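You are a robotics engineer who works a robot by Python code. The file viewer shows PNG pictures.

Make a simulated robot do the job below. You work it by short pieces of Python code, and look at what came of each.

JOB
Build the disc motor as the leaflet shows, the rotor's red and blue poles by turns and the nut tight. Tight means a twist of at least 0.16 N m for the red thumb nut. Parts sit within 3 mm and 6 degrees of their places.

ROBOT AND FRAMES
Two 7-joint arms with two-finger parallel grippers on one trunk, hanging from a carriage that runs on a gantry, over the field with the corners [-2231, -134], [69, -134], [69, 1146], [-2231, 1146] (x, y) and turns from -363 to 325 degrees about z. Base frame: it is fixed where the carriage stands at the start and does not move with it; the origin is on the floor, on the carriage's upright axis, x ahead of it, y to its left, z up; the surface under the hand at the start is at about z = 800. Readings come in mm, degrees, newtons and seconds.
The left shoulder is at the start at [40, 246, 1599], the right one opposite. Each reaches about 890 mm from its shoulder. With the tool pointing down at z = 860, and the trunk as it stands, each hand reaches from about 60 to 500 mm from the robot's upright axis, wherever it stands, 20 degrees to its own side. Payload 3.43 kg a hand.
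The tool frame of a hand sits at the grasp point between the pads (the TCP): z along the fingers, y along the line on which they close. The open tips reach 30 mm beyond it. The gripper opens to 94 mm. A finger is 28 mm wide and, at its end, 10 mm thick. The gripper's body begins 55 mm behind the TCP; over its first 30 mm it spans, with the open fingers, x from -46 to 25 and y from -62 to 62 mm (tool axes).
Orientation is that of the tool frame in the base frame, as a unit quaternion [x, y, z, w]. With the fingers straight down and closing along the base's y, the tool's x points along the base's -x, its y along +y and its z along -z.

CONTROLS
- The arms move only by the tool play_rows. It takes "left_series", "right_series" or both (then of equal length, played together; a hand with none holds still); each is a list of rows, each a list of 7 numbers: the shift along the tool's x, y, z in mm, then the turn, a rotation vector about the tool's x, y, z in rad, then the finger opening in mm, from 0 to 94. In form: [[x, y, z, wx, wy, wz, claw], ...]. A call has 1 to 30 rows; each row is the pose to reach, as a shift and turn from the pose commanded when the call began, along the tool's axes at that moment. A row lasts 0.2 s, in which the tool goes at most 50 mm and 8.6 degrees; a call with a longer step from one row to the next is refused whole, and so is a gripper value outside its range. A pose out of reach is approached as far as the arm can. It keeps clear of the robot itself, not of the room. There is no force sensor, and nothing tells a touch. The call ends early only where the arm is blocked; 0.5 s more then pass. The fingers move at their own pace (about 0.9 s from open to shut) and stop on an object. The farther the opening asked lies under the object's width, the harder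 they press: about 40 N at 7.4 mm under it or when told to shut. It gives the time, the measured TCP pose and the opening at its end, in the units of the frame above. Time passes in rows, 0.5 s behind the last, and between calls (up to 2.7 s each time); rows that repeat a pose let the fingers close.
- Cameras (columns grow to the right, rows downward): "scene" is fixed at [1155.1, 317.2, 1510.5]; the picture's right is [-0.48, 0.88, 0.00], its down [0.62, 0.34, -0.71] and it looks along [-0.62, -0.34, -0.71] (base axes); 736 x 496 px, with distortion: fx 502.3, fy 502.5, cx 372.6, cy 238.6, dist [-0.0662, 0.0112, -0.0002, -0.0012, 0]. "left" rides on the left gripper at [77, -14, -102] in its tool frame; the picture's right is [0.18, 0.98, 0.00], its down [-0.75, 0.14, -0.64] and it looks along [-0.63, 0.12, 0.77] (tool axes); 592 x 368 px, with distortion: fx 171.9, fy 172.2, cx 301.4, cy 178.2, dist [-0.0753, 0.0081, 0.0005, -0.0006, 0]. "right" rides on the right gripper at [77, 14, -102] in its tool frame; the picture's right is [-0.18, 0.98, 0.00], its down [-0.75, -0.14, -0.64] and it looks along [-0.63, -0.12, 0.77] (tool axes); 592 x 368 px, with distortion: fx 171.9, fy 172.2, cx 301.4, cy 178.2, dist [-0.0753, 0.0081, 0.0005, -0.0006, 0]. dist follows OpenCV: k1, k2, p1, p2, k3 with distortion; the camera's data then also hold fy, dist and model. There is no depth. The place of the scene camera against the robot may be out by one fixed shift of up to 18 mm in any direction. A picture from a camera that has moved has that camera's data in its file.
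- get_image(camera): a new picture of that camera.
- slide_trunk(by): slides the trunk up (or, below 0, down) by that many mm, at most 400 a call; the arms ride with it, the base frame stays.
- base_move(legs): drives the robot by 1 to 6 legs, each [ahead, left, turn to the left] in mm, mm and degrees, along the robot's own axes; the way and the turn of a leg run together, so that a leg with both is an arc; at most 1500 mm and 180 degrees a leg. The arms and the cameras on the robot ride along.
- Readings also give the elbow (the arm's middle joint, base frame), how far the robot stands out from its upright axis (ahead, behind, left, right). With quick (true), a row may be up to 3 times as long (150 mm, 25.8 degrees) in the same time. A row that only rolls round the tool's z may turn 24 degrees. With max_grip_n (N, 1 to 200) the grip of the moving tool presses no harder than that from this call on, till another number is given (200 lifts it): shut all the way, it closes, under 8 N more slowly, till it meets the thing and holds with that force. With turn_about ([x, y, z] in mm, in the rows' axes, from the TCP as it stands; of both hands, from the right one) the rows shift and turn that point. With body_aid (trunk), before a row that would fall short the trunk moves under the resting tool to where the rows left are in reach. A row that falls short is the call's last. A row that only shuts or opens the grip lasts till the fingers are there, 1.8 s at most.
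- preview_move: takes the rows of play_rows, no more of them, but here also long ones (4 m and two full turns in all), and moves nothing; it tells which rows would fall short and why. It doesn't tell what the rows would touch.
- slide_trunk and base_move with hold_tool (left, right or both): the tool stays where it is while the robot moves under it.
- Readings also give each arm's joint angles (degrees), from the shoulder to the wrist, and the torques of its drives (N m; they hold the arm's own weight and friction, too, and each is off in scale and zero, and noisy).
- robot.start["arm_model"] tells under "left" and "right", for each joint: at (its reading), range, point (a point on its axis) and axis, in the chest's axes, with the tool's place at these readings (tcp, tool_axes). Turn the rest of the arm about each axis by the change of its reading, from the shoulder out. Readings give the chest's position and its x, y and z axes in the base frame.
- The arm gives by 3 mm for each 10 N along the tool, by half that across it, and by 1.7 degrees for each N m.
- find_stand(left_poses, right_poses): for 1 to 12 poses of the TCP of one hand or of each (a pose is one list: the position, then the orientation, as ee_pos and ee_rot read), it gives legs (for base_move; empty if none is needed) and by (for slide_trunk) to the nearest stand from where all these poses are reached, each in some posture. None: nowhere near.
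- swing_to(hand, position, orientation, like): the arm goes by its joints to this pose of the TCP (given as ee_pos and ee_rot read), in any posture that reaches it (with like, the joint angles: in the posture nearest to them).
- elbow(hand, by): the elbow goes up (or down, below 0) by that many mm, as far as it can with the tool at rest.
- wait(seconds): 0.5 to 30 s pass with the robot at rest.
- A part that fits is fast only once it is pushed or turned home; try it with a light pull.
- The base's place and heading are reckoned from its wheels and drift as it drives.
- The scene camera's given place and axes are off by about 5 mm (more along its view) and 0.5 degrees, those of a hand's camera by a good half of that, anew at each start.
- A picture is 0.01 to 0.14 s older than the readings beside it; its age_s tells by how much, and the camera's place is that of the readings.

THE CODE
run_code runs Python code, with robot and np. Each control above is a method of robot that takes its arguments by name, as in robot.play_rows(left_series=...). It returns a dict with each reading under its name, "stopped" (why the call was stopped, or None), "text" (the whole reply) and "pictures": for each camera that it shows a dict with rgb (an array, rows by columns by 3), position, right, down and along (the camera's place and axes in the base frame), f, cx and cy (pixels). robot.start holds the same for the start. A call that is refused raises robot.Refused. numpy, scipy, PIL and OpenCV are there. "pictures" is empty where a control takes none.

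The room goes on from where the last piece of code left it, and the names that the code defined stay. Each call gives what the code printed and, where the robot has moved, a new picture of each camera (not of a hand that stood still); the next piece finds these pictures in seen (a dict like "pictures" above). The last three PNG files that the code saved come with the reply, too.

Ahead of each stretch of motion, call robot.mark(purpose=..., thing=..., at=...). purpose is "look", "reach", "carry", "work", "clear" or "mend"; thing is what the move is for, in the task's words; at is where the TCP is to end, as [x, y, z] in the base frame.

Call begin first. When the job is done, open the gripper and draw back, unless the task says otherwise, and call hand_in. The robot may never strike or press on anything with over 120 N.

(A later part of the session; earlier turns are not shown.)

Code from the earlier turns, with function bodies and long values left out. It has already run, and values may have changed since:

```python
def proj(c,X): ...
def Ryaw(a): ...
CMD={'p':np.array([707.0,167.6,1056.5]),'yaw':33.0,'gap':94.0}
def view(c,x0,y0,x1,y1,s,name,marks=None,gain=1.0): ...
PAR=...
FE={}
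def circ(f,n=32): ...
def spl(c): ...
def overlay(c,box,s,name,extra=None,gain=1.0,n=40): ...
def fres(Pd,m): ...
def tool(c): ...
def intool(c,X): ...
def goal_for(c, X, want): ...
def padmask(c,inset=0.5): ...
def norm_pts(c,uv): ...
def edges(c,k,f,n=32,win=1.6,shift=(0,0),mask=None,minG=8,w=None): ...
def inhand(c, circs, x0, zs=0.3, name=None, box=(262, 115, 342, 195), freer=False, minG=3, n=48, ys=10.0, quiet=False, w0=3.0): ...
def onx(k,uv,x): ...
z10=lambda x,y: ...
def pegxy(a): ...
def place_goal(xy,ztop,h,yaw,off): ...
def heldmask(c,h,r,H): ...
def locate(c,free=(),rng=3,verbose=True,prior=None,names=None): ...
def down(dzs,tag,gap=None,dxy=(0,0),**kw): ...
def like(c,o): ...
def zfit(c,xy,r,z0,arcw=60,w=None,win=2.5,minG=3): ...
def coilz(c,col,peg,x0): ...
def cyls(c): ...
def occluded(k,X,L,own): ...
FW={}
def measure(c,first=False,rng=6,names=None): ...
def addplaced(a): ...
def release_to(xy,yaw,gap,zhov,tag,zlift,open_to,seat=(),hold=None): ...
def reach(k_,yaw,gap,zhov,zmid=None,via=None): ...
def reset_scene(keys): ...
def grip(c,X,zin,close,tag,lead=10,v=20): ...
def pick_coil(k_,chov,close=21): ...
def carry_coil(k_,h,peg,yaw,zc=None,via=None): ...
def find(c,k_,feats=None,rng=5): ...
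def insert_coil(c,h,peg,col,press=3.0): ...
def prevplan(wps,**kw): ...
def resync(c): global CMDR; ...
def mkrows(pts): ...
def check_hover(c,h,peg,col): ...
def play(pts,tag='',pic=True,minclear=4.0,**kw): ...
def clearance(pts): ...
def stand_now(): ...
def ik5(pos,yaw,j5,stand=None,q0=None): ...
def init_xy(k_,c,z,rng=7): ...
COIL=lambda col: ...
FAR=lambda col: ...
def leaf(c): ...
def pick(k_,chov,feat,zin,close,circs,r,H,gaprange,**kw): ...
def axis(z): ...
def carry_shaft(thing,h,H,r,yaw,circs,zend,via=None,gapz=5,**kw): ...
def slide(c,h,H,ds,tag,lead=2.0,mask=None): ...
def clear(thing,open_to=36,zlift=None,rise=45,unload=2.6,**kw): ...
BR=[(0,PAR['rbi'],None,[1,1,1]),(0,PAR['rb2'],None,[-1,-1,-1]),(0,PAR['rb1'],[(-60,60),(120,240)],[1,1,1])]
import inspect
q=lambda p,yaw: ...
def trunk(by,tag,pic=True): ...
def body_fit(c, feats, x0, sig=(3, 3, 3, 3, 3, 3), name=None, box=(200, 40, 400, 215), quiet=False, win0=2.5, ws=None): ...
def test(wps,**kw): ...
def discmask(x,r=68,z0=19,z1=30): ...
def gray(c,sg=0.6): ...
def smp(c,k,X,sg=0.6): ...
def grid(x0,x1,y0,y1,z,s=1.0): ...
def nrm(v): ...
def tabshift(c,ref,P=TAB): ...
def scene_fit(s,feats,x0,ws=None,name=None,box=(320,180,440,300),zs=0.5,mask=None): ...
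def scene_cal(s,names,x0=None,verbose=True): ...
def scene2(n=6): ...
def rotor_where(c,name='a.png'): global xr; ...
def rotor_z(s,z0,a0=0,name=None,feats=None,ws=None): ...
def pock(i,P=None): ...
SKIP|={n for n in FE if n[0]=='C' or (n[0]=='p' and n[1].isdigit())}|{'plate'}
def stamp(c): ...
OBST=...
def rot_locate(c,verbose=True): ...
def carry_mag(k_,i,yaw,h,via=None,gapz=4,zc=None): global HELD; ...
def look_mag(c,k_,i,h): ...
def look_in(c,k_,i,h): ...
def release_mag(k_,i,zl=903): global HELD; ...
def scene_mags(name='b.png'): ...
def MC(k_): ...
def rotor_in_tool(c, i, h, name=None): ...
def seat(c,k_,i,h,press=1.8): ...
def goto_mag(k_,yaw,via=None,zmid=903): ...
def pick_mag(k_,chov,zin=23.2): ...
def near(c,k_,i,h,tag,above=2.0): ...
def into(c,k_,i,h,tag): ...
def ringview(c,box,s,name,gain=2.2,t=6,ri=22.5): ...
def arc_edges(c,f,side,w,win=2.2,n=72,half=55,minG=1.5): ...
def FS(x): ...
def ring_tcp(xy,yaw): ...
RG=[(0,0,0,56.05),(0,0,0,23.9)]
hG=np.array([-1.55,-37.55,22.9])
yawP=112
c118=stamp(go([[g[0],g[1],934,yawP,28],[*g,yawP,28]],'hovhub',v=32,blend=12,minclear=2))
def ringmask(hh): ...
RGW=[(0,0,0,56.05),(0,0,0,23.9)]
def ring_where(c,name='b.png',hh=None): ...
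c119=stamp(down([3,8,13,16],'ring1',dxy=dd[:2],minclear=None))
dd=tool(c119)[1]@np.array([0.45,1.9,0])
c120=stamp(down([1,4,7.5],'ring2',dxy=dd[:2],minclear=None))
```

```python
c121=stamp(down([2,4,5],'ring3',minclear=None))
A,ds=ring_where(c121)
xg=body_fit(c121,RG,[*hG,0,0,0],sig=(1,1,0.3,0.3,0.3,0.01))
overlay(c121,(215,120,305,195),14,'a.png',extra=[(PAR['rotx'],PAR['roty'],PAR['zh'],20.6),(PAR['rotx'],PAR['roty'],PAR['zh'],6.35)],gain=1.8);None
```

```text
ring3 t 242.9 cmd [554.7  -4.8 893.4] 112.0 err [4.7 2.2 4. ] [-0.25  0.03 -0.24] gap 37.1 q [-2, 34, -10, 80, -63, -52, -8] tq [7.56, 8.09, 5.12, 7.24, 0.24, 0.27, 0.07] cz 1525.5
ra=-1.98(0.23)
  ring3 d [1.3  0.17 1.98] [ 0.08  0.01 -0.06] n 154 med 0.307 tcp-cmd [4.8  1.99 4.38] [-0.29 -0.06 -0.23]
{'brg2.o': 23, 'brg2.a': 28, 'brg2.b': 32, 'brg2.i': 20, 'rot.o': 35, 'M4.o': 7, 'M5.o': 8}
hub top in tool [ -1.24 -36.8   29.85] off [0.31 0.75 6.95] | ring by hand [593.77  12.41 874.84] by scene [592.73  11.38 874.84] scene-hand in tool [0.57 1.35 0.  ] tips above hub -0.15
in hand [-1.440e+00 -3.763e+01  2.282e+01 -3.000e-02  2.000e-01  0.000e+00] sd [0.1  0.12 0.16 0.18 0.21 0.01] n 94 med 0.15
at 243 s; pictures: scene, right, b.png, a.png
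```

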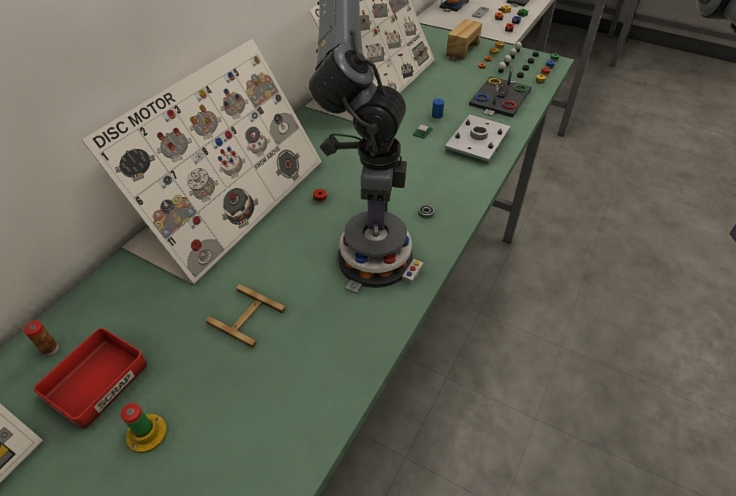

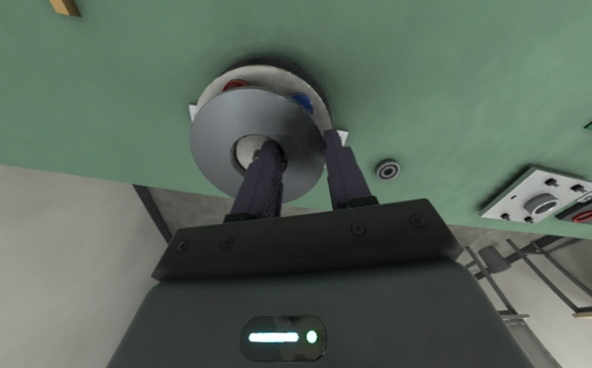

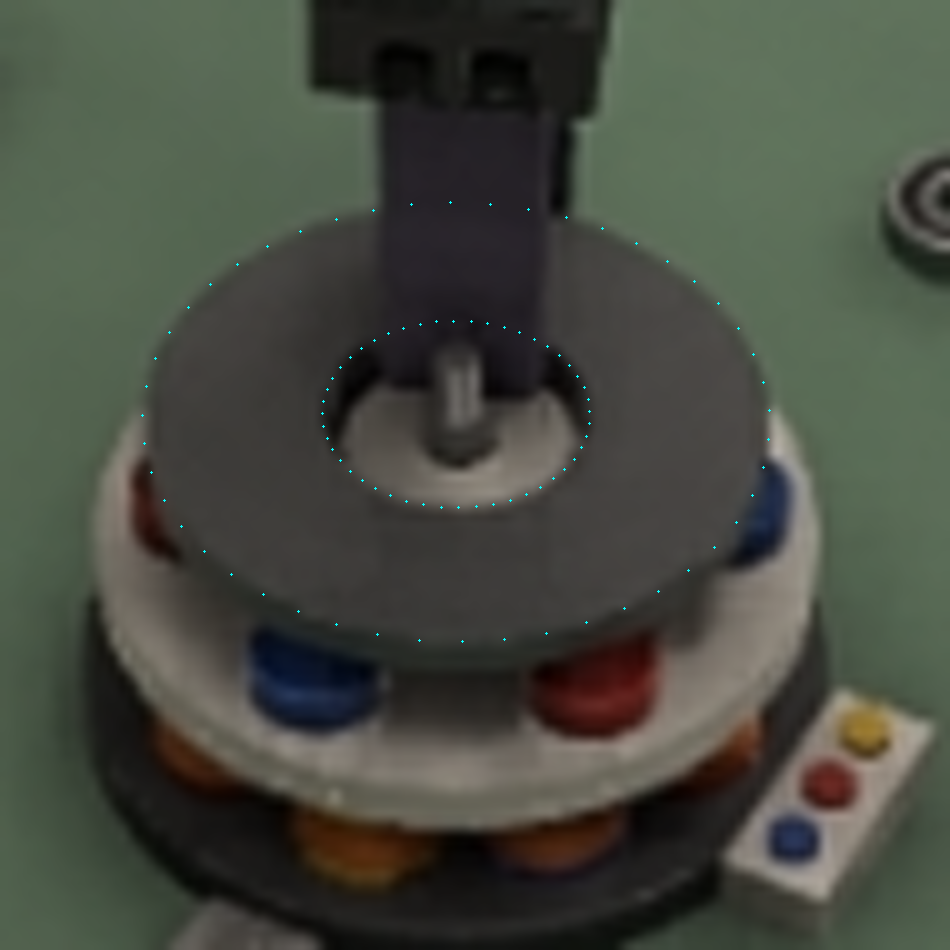

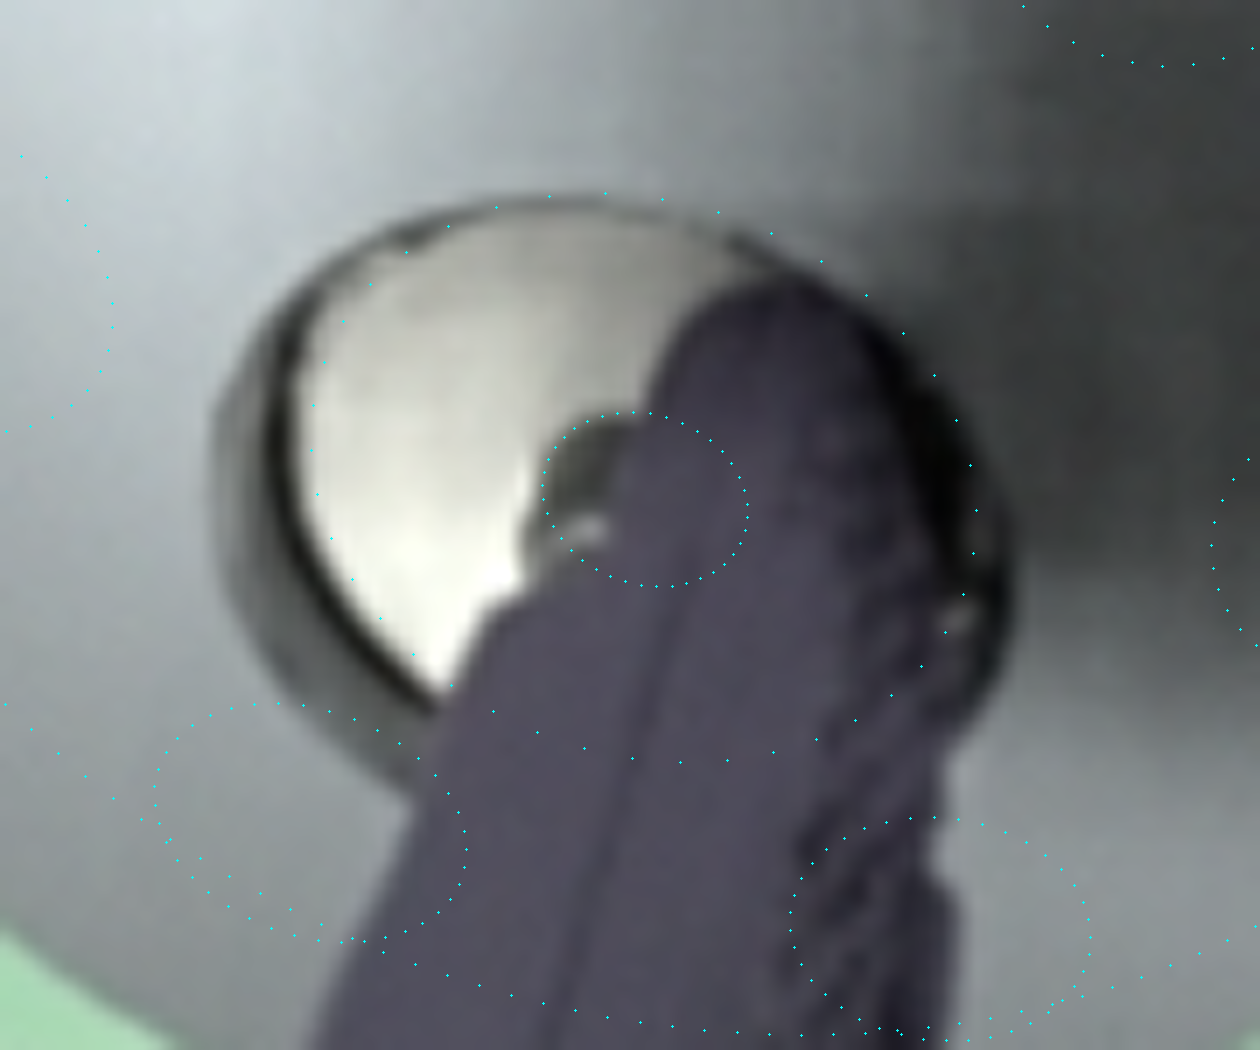

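```python
p=CMD['p'].copy()
c122=stamp(play([[p[0],p[1],p[2]-1.2,yawP,28],[p[0],p[1],p[2]-1.2,yawP,41.5]],'ringrel',minclear=None))
s=scene2(); z,_=rotor_z(s,865.1,feats=RGW)
view(s,330,190,425,285,11,'b.png',np.vstack([proj(s,circ((PAR['ax'],PAR['ay'],865.1,r),60)) for r in(56.05,23.9)]),gain=1.3)
view(c122,170,50,370,215,6,'a.png',gain=1.3);None
```

```text
ringrel t 244.5 cmd [554.7  -4.8 892.2] 112.0 err [5.6 0.7 4. ] [-0.1   0.06  0.02] gap 41.2 q [-2, 35, -11, 79, -62, -52, -9] tq [6.51, 8.19, 5.03, 5.48, -0.01, 0.1, 0.15] cz 1525.5
on axis: z 865.89 side [-0.23  0.42] angle 0.0
at 245 s; pictures: scene, right, b.png, a.png
```

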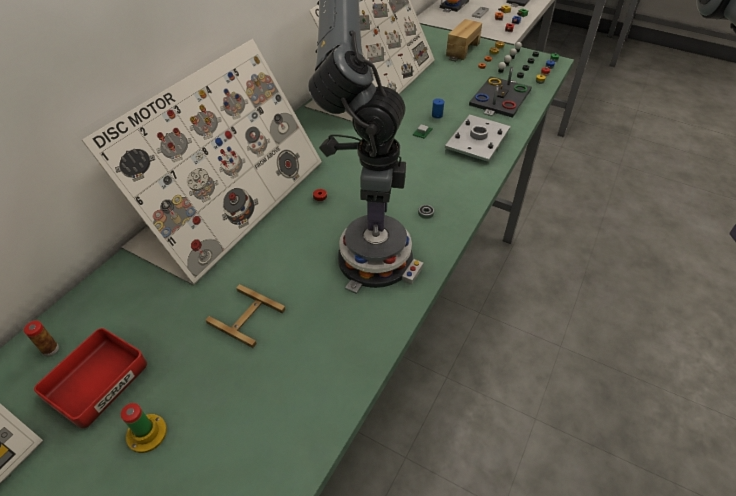

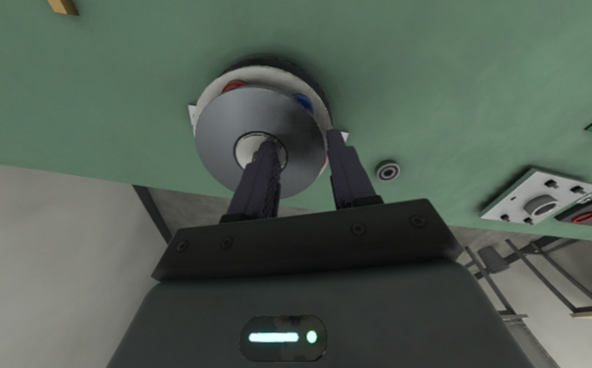

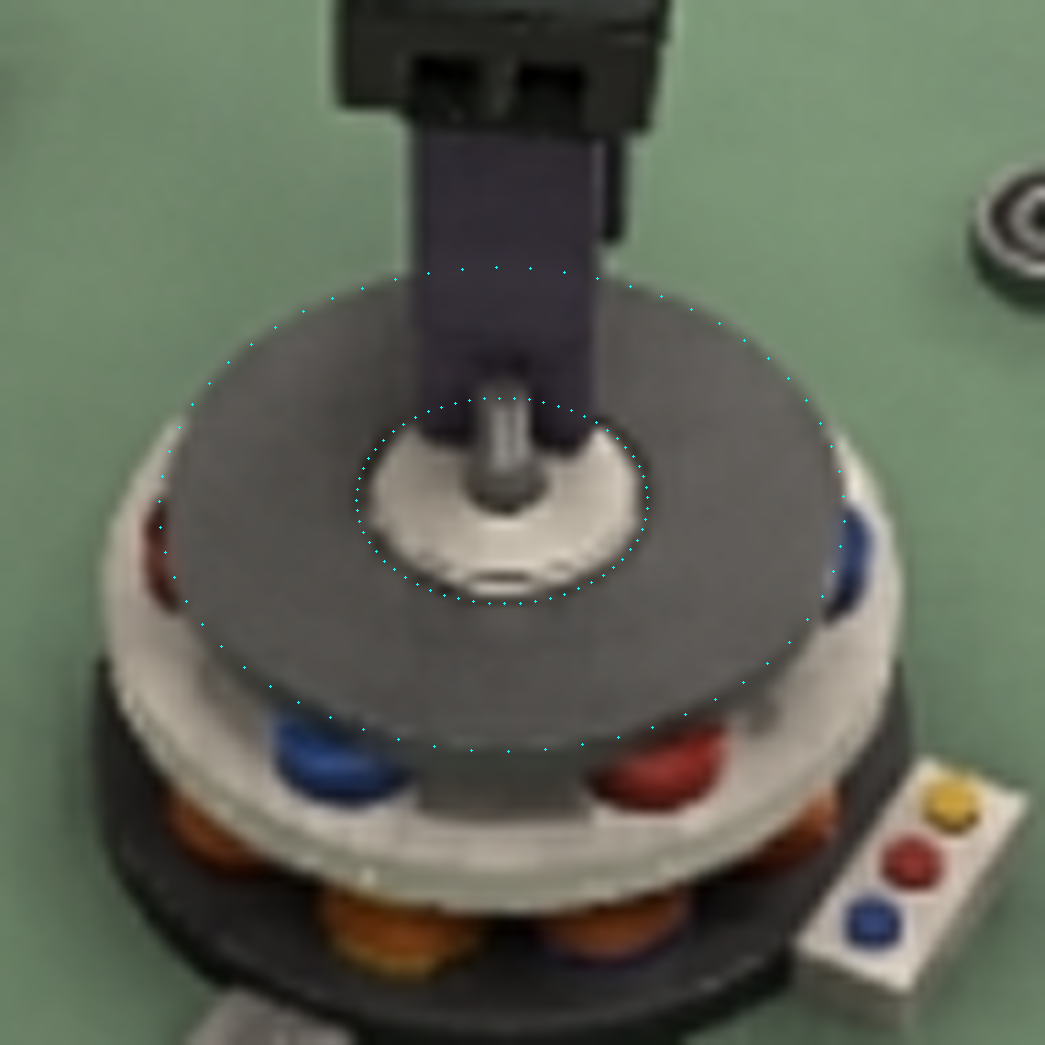

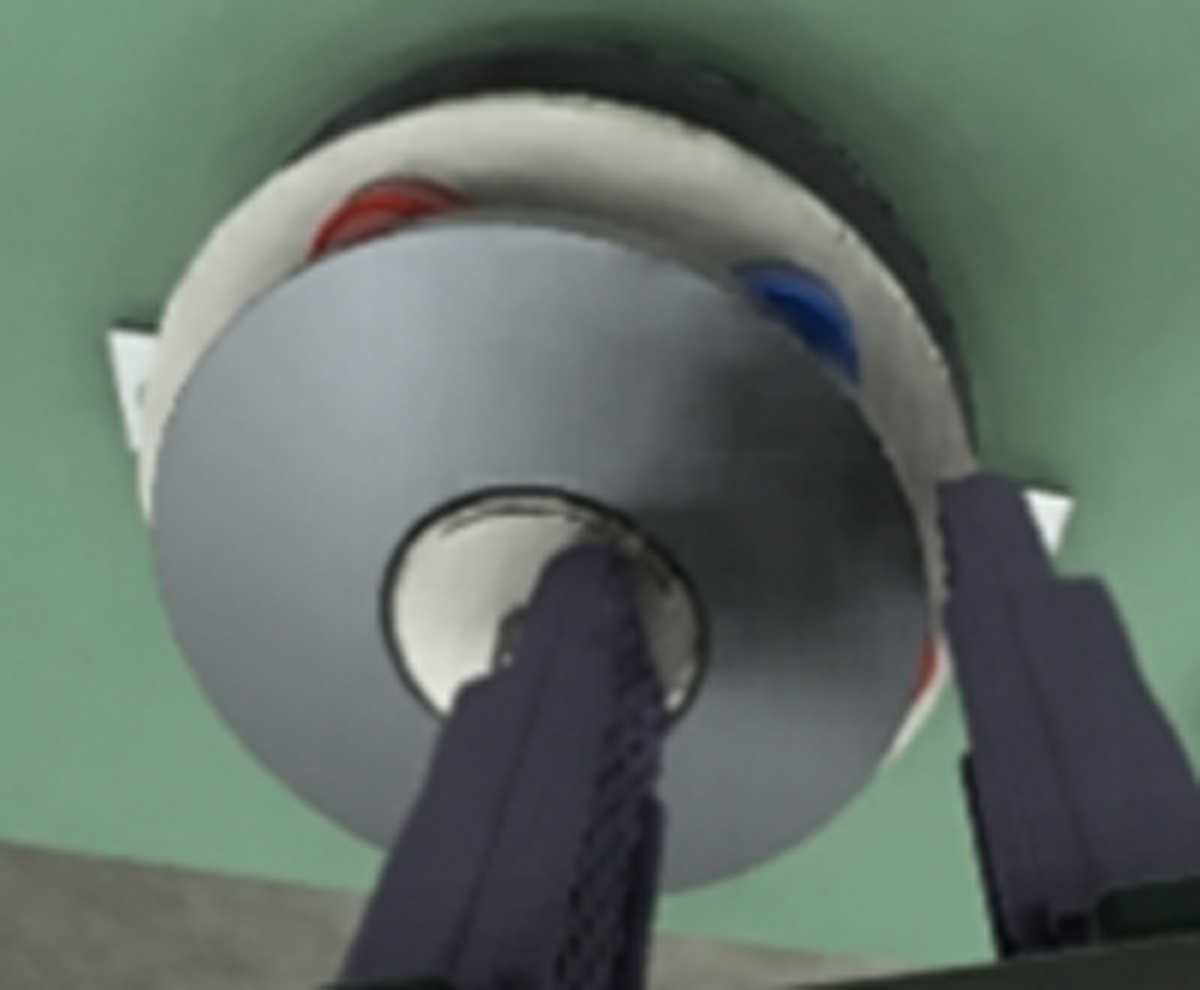

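```python
p=CMD['p'].copy(); u=Ryaw(yawP)@[0,1,0]
robot.mark(purpose='clear',thing='grey steel ring',at=list(p+u*6+[0,0,18]))
play([[*(p+u*1.5+[0,0,3]),yawP,41.5],[*(p+u*4+[0,0,10]),yawP,41.5],[*(p+u*10+[0,0,18]),yawP,41.5]],'clear',pic=False,minclear=None)
PAR.update(zrp=865.4)
FE['rng.o']=lambda P:(P['rngx'],P['rngy'],P['zrp'],P['rio']); PAR.update(rngx=593.0,rngy=12.1)
SKIP|={'rot.k%d'%j for j in range(6)}|{'M%d.o'%j for j in range(6)}
_stamp=stamp
def stamp(c):
    _stamp(c); c['occ'].append(('rng',PAR['rngx'],PAR['rngy'],56,857.3,PAR['zrp'])); c['occ']=[o for o in c['occ'] if o[0]!='hub' ]; return c
OBST.append(('ring',lambda:(PAR['rngx'],PAR['rngy'],56,PAR['zrp'])))
robot.mark(purpose='reach',thing='second bearing',at=[PAR['brg2x'],PAR['brg2y'],834])
OFF=np.array([2.5,1.0,3.0])
c123=reach('brg2',140,46,862,zmid=905,via=[[500,12,912,122,46]])
find(c123,'brg2'); overlay(c123,(150,20,450,220),4,'a.png')
s=scene2(); view(s,320,195,440,290,11,'b.png',np.vstack([proj(s,circ(FE['rng.o'](PAR),60))]),gain=1.3);None
```

```text
clear t 245.6 cmd [545.4  -8.6 910.2] 112.0 err [2.2 1.8 3.4] [-0.22 -0.13  0.17] gap 41.2 q [-4, 35, -9, 84, -66, -53, -4] tq [5.43, 7.86, 4.45, 4.42, -0.16, 0.22, 0.2] cz 1525.5
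hovbrg2 t 247.6 cmd [428.1  40.7 859. ] 140.0 err [5.2 2.9 3.4] [-0.11  0.04  0.23] gap 46.0 q [-9, 36, -29, 90, -46, -54, -29] tq [3.54, 4.52, 3.33, 5.35, -0.01, 0.24, 0.24] cz 1524.4
brg2x=431.15(0.86) brg2y=42.46(0.86)
  hovbrg2 d [-0.   -0.01  0.02] [-0. -0.  0.] n 113 med 0.098 tcp-cmd [5.22 2.61 3.09] [-0.19 -0.04  0.17]
brg2 {'brg2.o': 28, 'brg2.a': 32, 'brg2.b': 32, 'brg2.i': 20} moved [0.57 0.75] in tool [-1.23  1.93 49.71]
med 0.1
at 248 s; pictures: scene, right, a.png, b.png
```

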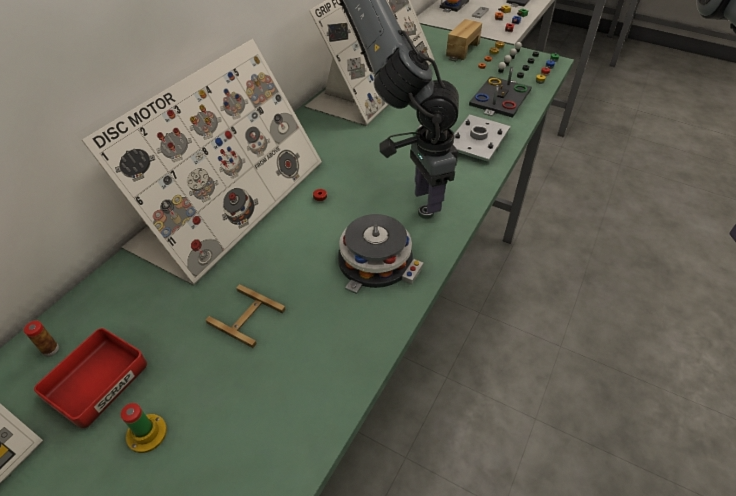

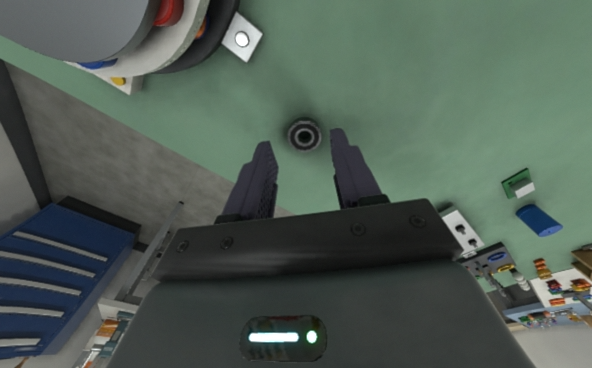

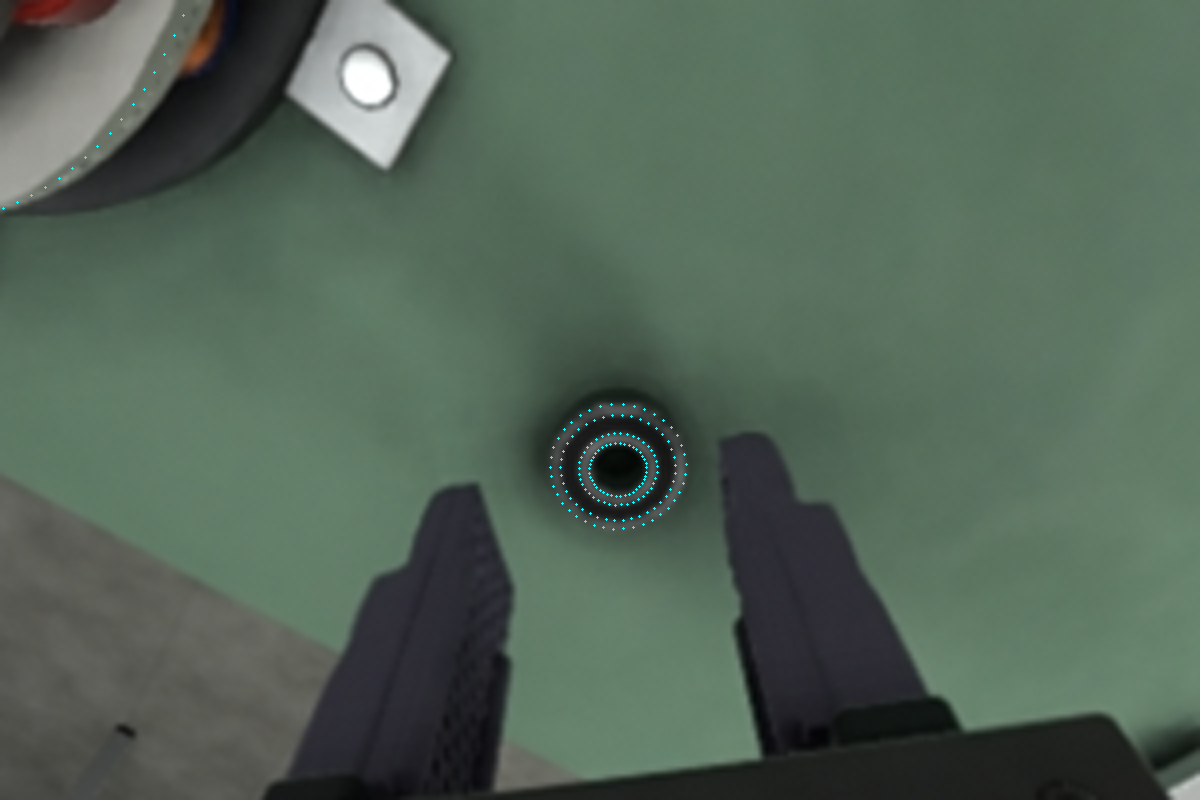

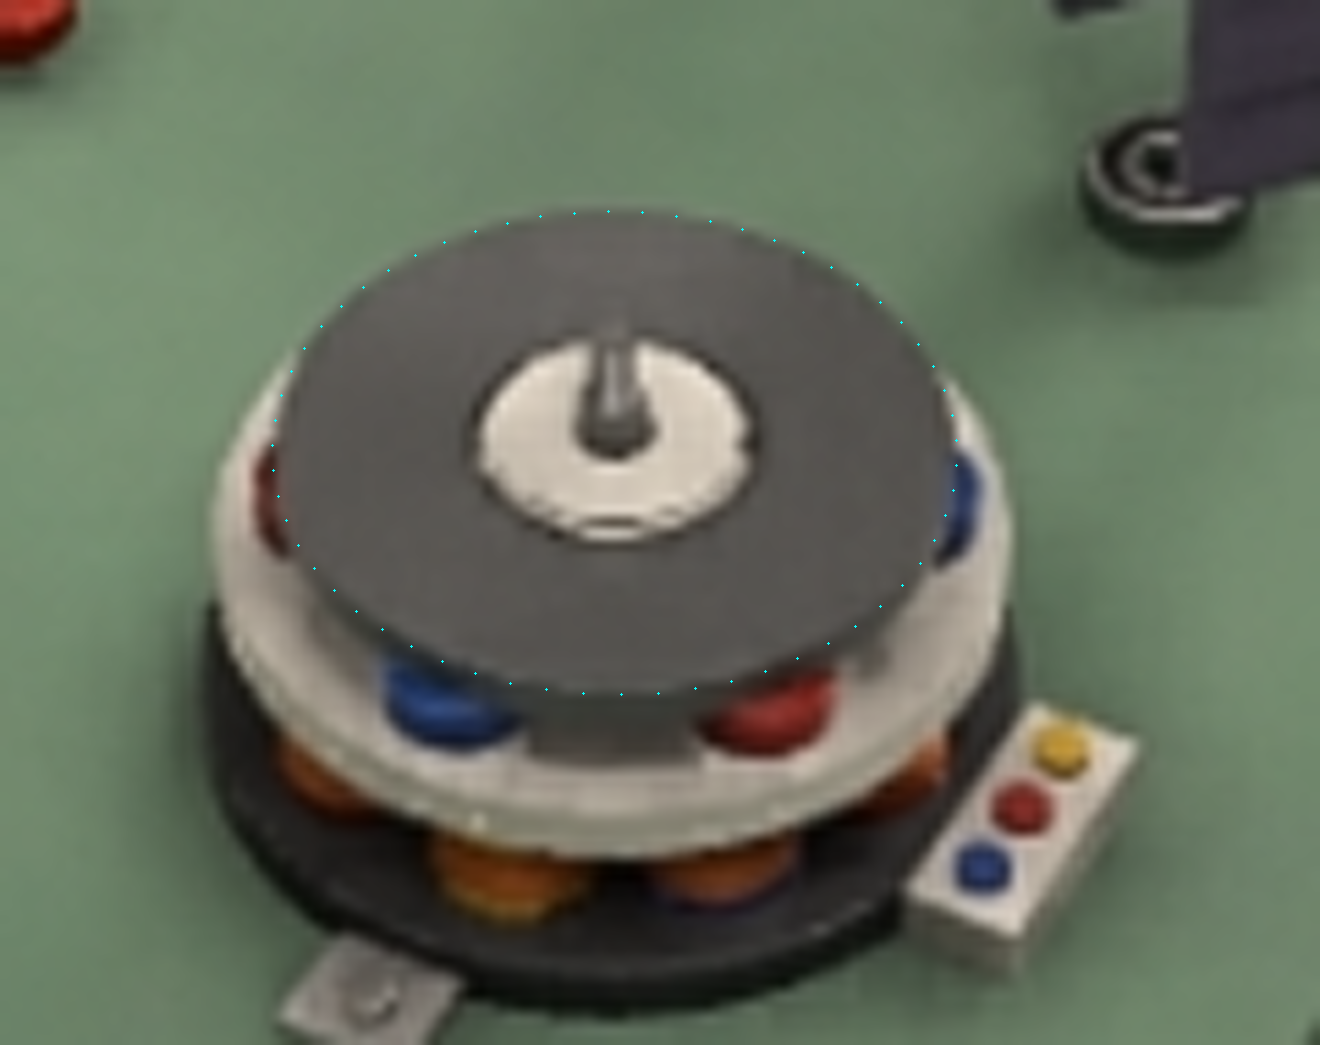

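```python
c124,h=pick('brg2',c123,'brg2.o',22.6,26,BR,16,10,(29.5,32.5),w0=1.3,minG=2)
```

```text
gripbrg2 t 249.6 cmd [425.9  39.9 831.9] 140.0 err [2.  2.  4.8] [-0.11  0.04  0.23] gap 30.5 q [-8, 35, -32, 85, -40, -51, -33] tq [3.26, 4.77, 3.22, 5.07, -0.09, 0.27, 0.29] cz 1524.4

  gripbrg2 d [0. 0. 0.] [0. 0. 0.] n 1 med 0.0 tcp-cmd [2.72 1.02 3.57] [-0.12 -0.01  0.18]
expected [ 0.92 -2.81 23.08]
in hand [ 0.66 -0.2  23.09] dr [-0.11 -0.   -0.02] n [48, 48, 34] med [0.22, 0.07, 0.1]
at 250 s; pictures: scene, right, a.png
```

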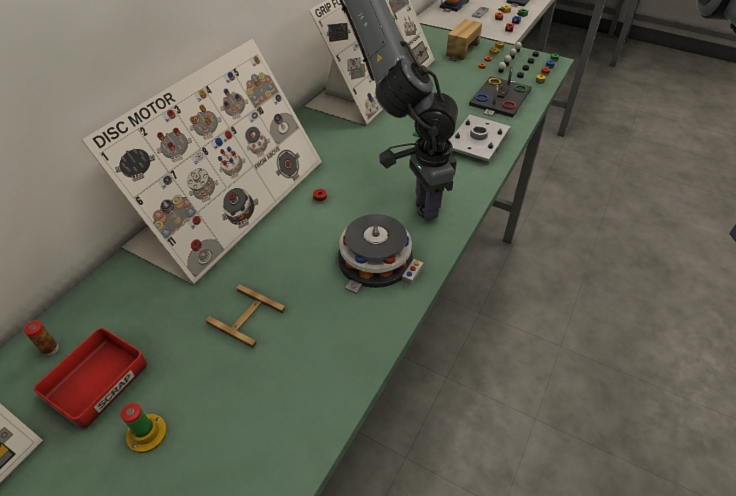

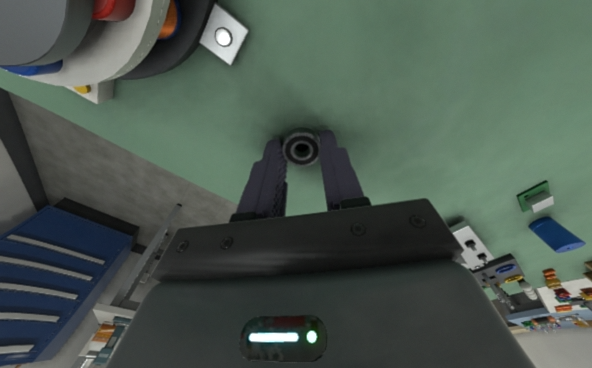

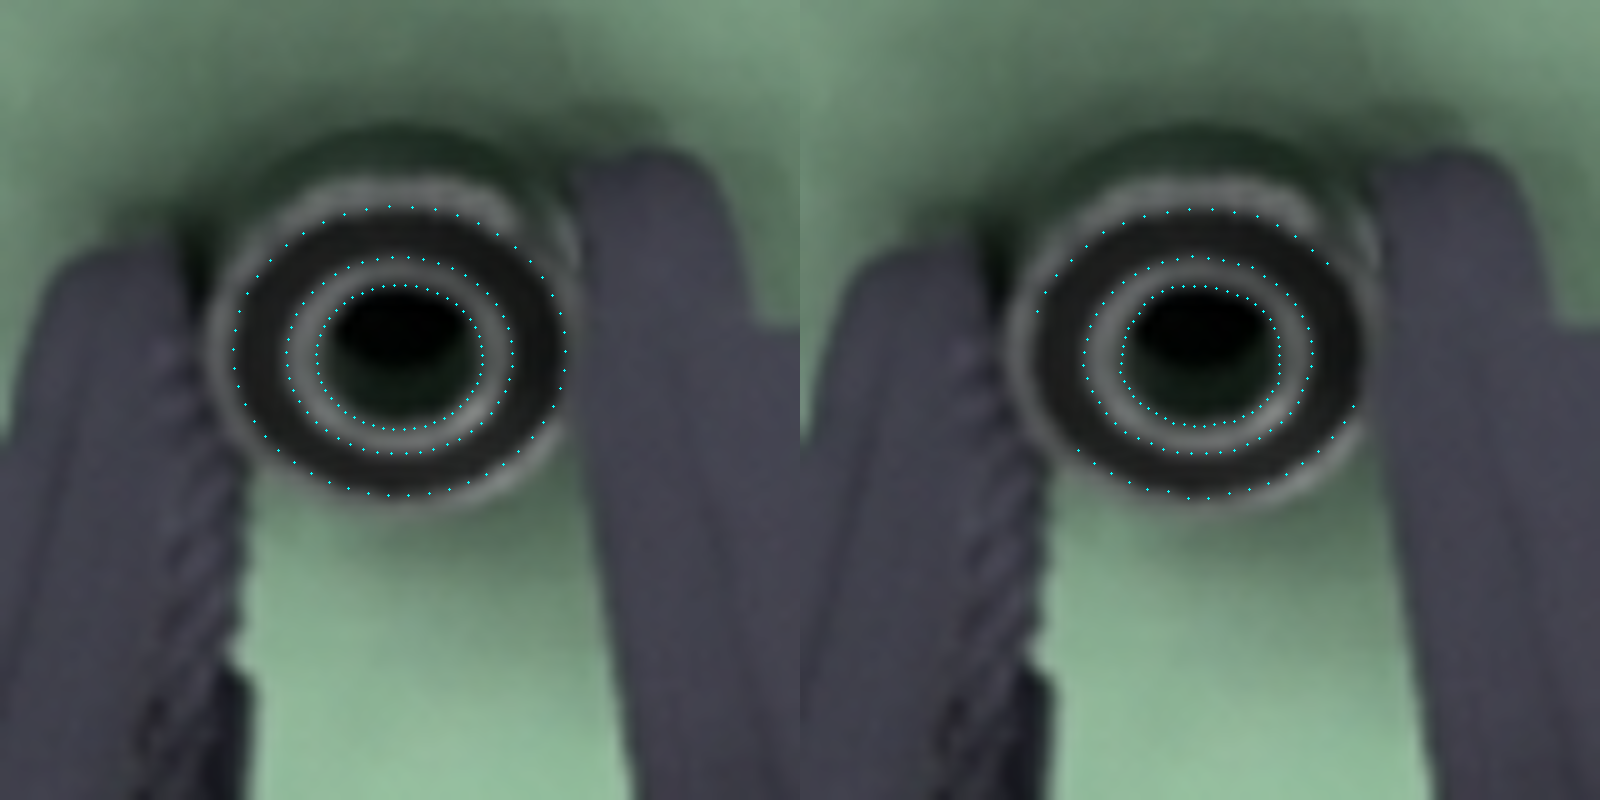

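```python
FE['rng.i']=lambda P:(P['rngx'],P['rngy'],P['zrp'],23.9); FW['rng.i']=[1,1,1]
HELD=(16,h[2]+10,32); OFF=np.array([3.0,1.0,3.5])
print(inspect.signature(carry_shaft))
c125,h=carry_shaft('second bearing',h,10,16,165,BR,900,gapz=6.5,w0=1.3,minG=2)
print({n:len(e['uv']) for n,e in c125['E'].items()})
```

```text
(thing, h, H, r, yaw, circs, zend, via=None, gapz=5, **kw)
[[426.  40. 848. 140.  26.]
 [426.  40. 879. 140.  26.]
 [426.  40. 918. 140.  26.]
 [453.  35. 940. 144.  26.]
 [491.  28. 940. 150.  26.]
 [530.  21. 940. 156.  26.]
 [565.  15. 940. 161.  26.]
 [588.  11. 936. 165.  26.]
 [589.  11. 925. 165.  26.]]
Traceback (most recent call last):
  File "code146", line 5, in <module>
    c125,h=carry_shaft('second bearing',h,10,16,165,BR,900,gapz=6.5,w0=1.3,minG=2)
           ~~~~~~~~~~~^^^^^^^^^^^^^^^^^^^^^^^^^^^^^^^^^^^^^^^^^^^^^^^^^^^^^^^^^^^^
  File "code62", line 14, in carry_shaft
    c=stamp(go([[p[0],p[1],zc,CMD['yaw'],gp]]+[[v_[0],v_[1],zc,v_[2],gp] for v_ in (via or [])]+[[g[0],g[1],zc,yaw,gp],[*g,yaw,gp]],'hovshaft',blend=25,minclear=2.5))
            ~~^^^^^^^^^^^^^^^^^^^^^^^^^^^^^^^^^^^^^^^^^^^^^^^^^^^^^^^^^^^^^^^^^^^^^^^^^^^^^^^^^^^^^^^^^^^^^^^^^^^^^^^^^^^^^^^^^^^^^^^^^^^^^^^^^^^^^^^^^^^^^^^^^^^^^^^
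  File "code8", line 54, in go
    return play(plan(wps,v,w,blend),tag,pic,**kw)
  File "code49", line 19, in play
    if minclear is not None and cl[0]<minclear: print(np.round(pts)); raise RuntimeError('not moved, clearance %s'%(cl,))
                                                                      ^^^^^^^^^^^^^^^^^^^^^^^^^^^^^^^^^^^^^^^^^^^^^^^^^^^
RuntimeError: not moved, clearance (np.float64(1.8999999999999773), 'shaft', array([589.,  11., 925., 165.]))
at 250 s; pictures: none, as the robot has not moved
```

```python
c125,h=carry_shaft('second bearing',h,10,16,165,BR,900,gapz=7.5,w0=1.3,minG=2)
print({n:len(e['uv']) for n,e in c125['E'].items()})
```

```text
hovshaft t 252.0 cmd [589.5  10.7 926. ] 165.0 err [4.7 0.2 6.4] [ 0.33 -0.16 -0.06] gap 30.5 q [8, 42, -22, 79, -69, -44, -49] tq [8.56, 8.52, 5.66, 4.54, 0.06, 0.1, 0.2] cz 1523.9

  hovshaft d [-0.2   0.25 -0.32] [ 0.14 -0.04 -0.08] n 195 med 0.193 tcp-cmd [ 5.07 -0.49  6.28] [ 0.28 -0.15 -0.11]
in hand [ 0.6  -0.29 23.09] dr [ 0.09  0.02 -0.04] n [29, 48, 32] med [0.78, 0.08, 0.15]
shaft tip in tool [-1.78 -0.86 43.37]
{'tb': 9, 'nut.o': 32, 'nut.i': 20, 'rot.o': 54, 'rng.o': 62, 'rng.i': 17}
at 252 s; pictures: scene, right, b.png, c.png
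```

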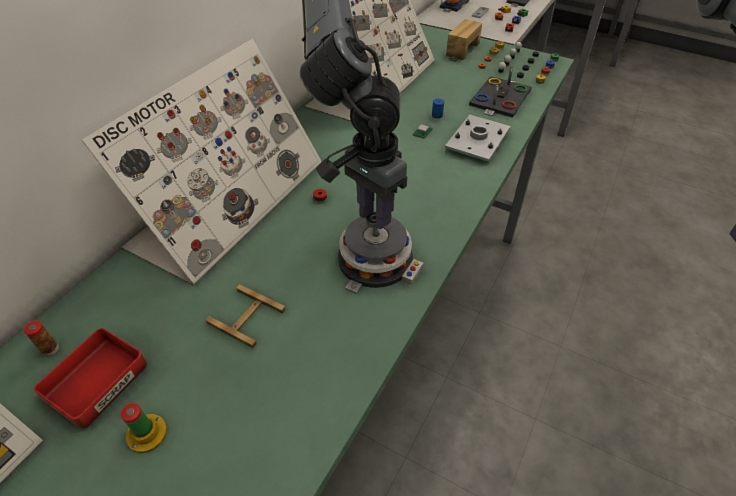

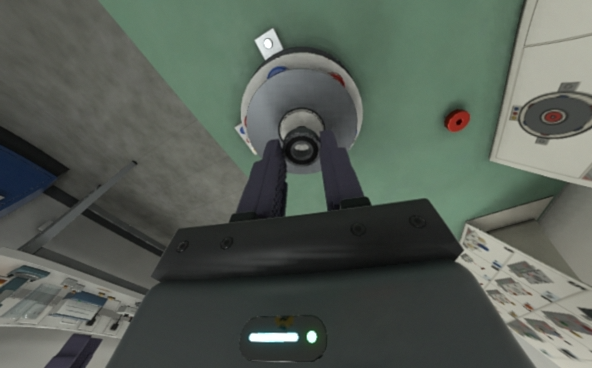

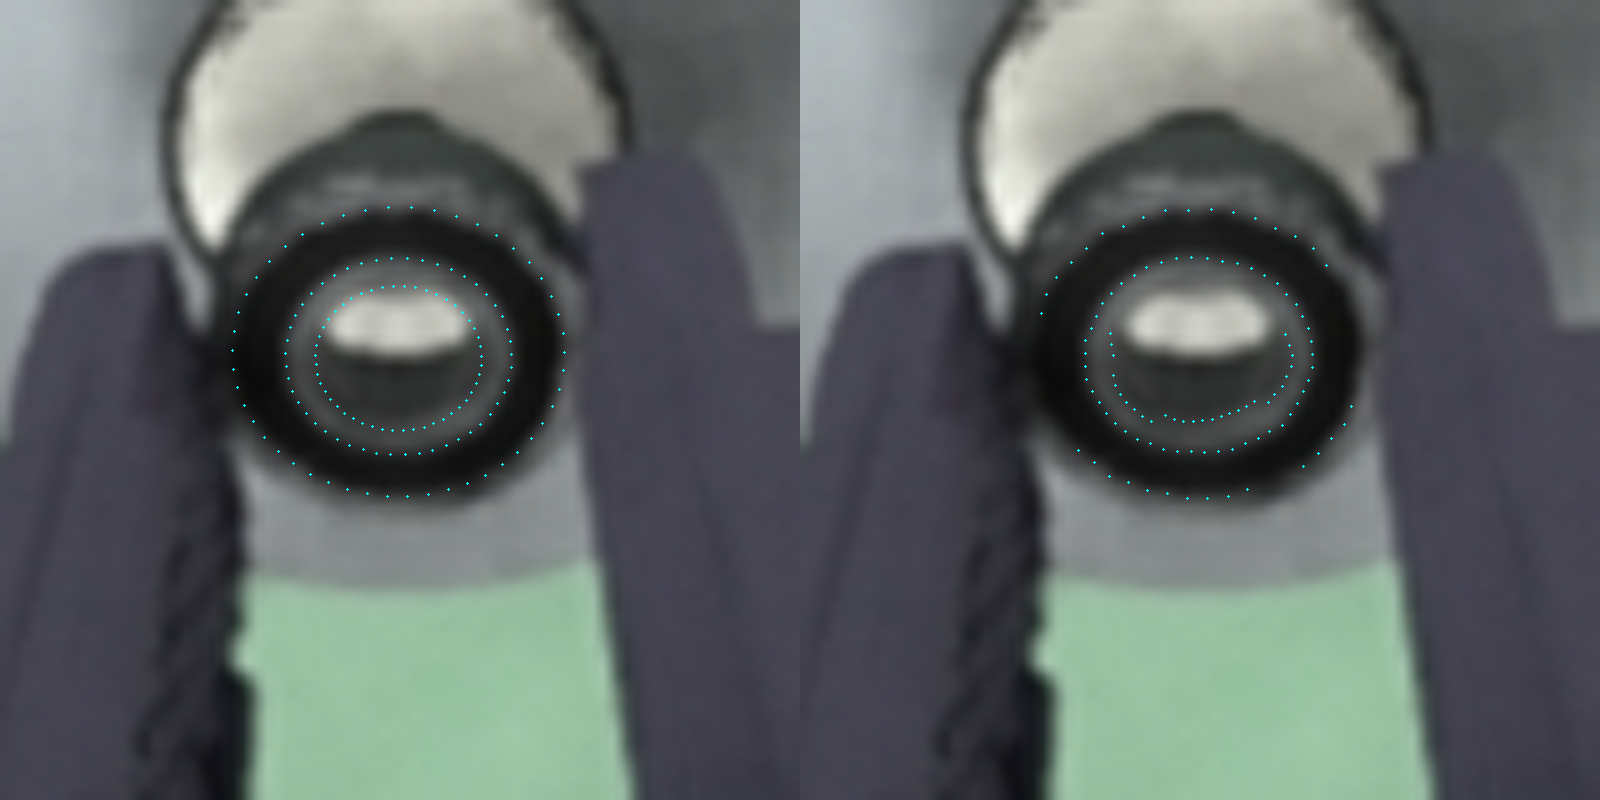

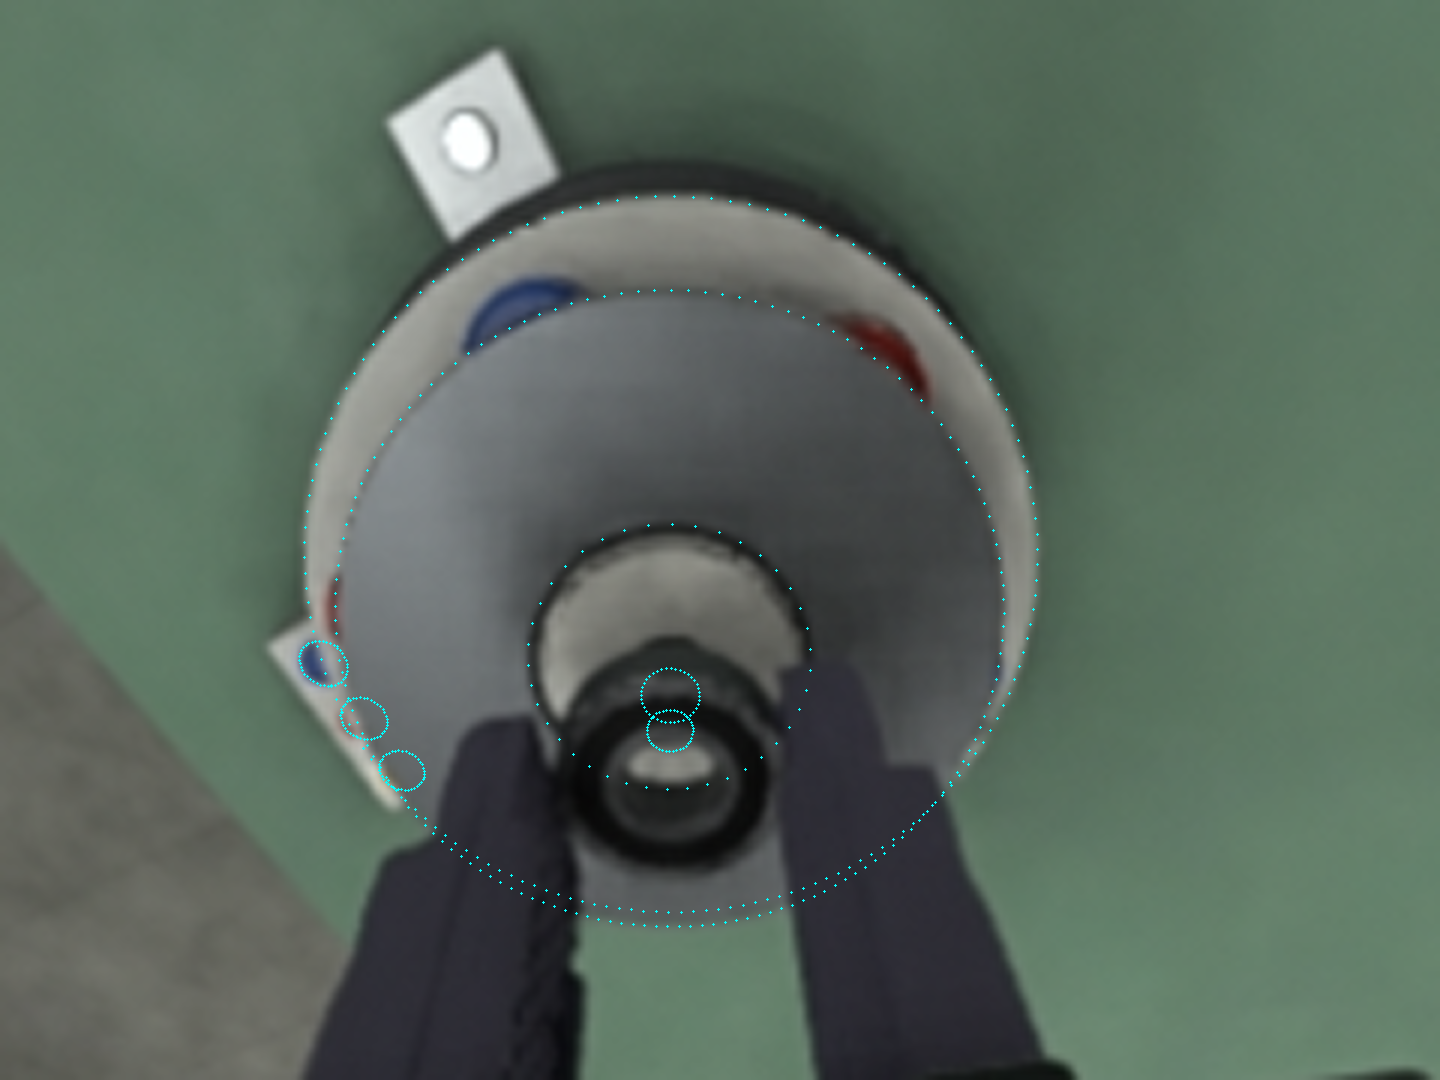

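```python
c126=slide(c125,h,10,[-4,0],'b2a',lead=2.0)
e=intool(c126,axis(PAR['zs']))-h; print(e.round(2)); assert np.linalg.norm(e[:2])<2.5
c127=slide(c126,h,10,[0.5,4,8,10.5],'b2b',lead=1.5)
overlay(c127,(255,100,350,195),12,'a.png',[(*axis(PAR['zs']),3.5)],gain=1.8);None
```

```text
correction [-2.13  1.21 -8.29]
b2a t 252.9 cmd [587.4  11.9 917.7] 165.0 err [4.7 1.6 5. ] [ 0.21 -0.14 -0.06] gap 30.5 q [8, 41, -23, 78, -67, -44, -50] tq [9.08, 9.53, 5.2, 4.54, 0.11, 0.25, 0.21] cz 1523.9

  b2a d [ 0.84 -0.33  1.56] [ 0.02  0.01 -0.14] n 196 med 0.189 tcp-cmd [5.04 0.99 4.21] [ 0.25 -0.08 -0.13]
shaft tip in tool [ 1.05  1.1  33.01] part bottom z 888.83
[0.45 1.39 9.93]
correction [ 0.07 -1.46  1.57]
b2b t 254.1 cmd [587.4  10.5 908.8] 165.0 err [3.3 1.2 5.1] [ 0.21 -0.14 -0.06] gap 30.5 q [8, 41, -23, 76, -65, -44, -52] tq [8.32, 8.64, 5.52, 4.87, 0.09, 0.28, 0.15] cz 1523.9

  b2b d [-0.8  0.  -0.3] [ 0.09  0.02 -0.2 ] n 190 med 0.196 tcp-cmd [3.57 1.65 4.47] [ 0.33 -0.04 -0.15]
shaft tip in tool [ 2.22 -0.06 24.35] part bottom z 880.16
at 254 s; pictures: scene, right, a.png
```

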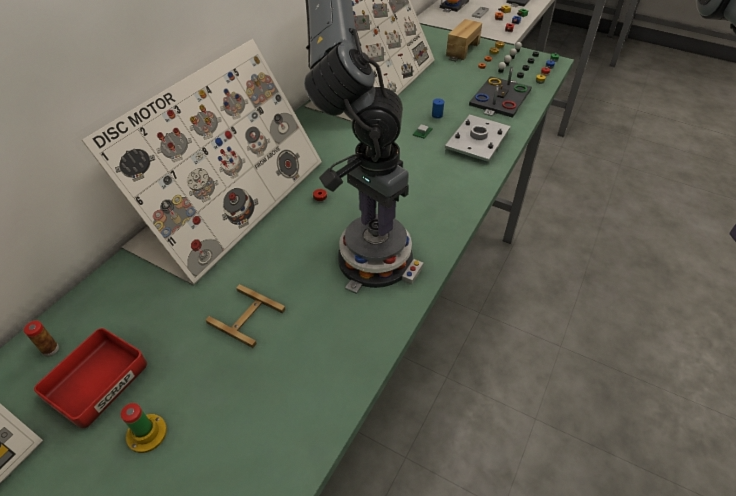

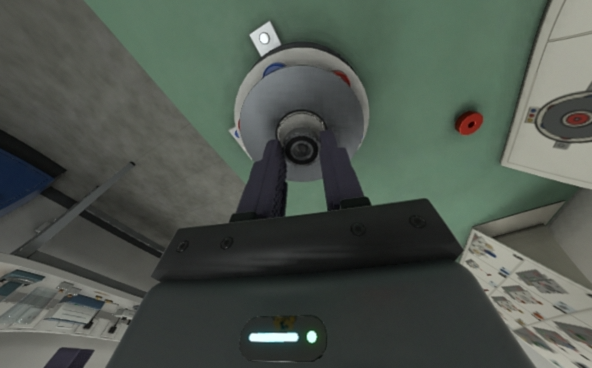

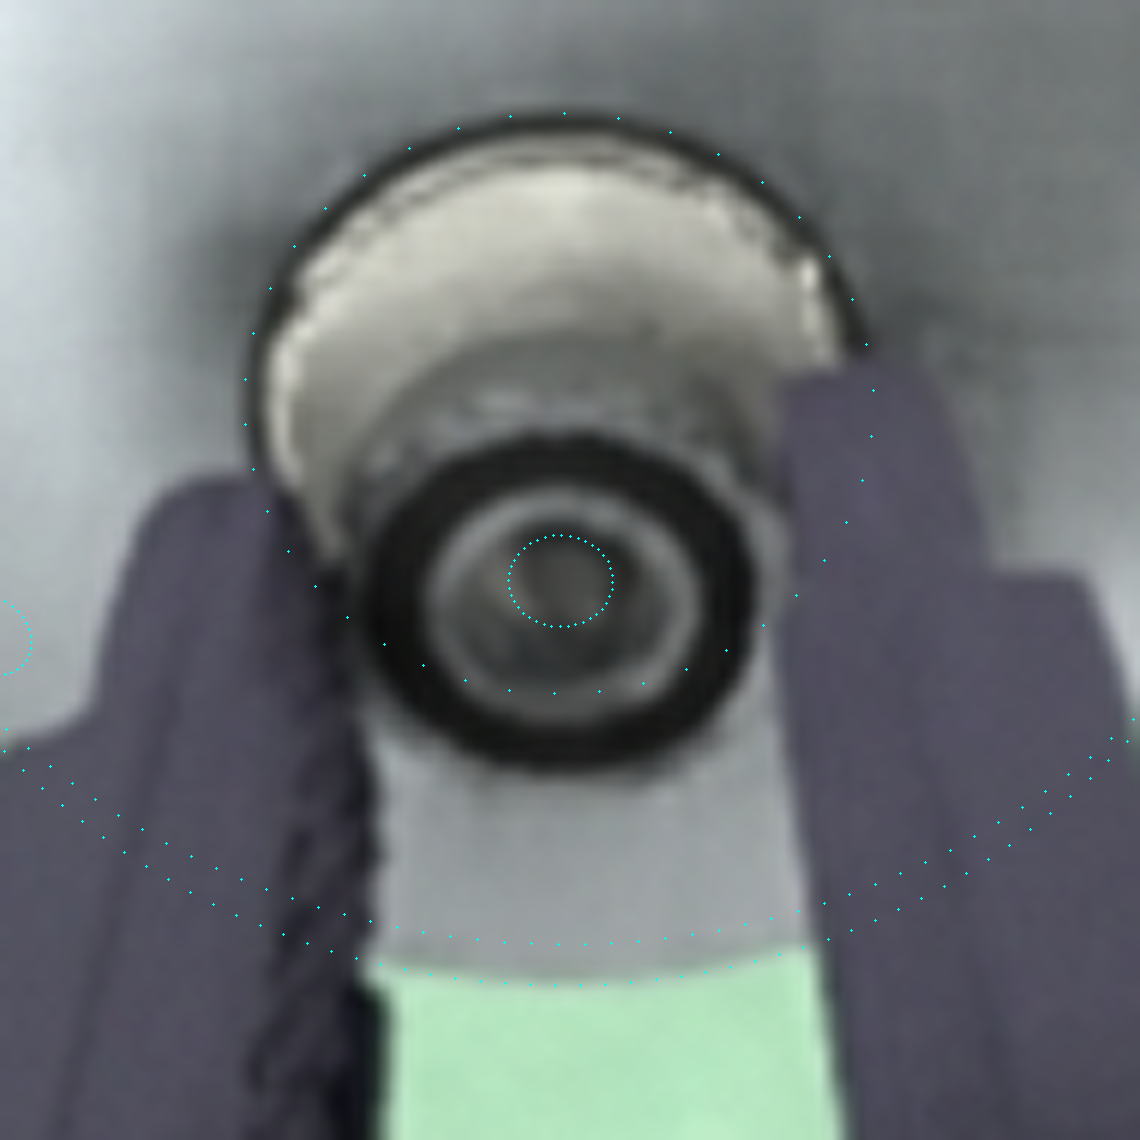

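```python
dd=tool(c127)[1]@np.array([1.5,0.25,0])
c128=stamp(down([0.5,2.5,5,7.5],'b2c',dxy=dd[:2],minclear=None)); c128['extra_mask']=c125['extra_mask']
locate(c128); print('shaft tip in tool',intool(c128,axis(PAR['zs'])).round(2),'bottom',(tool(c128)[0][2]-h[2]-10).round(2))
h2=inhand(c128,BR[1:],h,0.5,None,ys=0.4,w0=1.3,minG=2)
overlay(c128,(255,100,350,195),12,'a.png',[(*axis(PAR['zs']),3.5)],gain=1.8);None
```

```text
b2c t 255.1 cmd [588.8   9.8 901.3] 165.0 err [3.8 1.7 3.9] [ 0.21 -0.14 -0.06] gap 30.5 q [8, 40, -24, 74, -63, -44, -54] tq [8.36, 8.59, 4.87, 4.91, -0.01, 0.21, 0.19] cz 1523.9

  b2c d [ 0.02 -0.27  1.15] [ 0.    0.05 -0.11] n 179 med 0.21 tcp-cmd [3.39 1.41 3.87] [ 0.26 -0.13 -0.17]
shaft tip in tool [ 0.8  -0.64 16.25] bottom 872.06
in hand [ 0.57 -0.3  23.12] dr [ 0.02 -0.05] n [48, 34] med [0.05, 0.11]
at 255 s; pictures: scene, right, a.png
```

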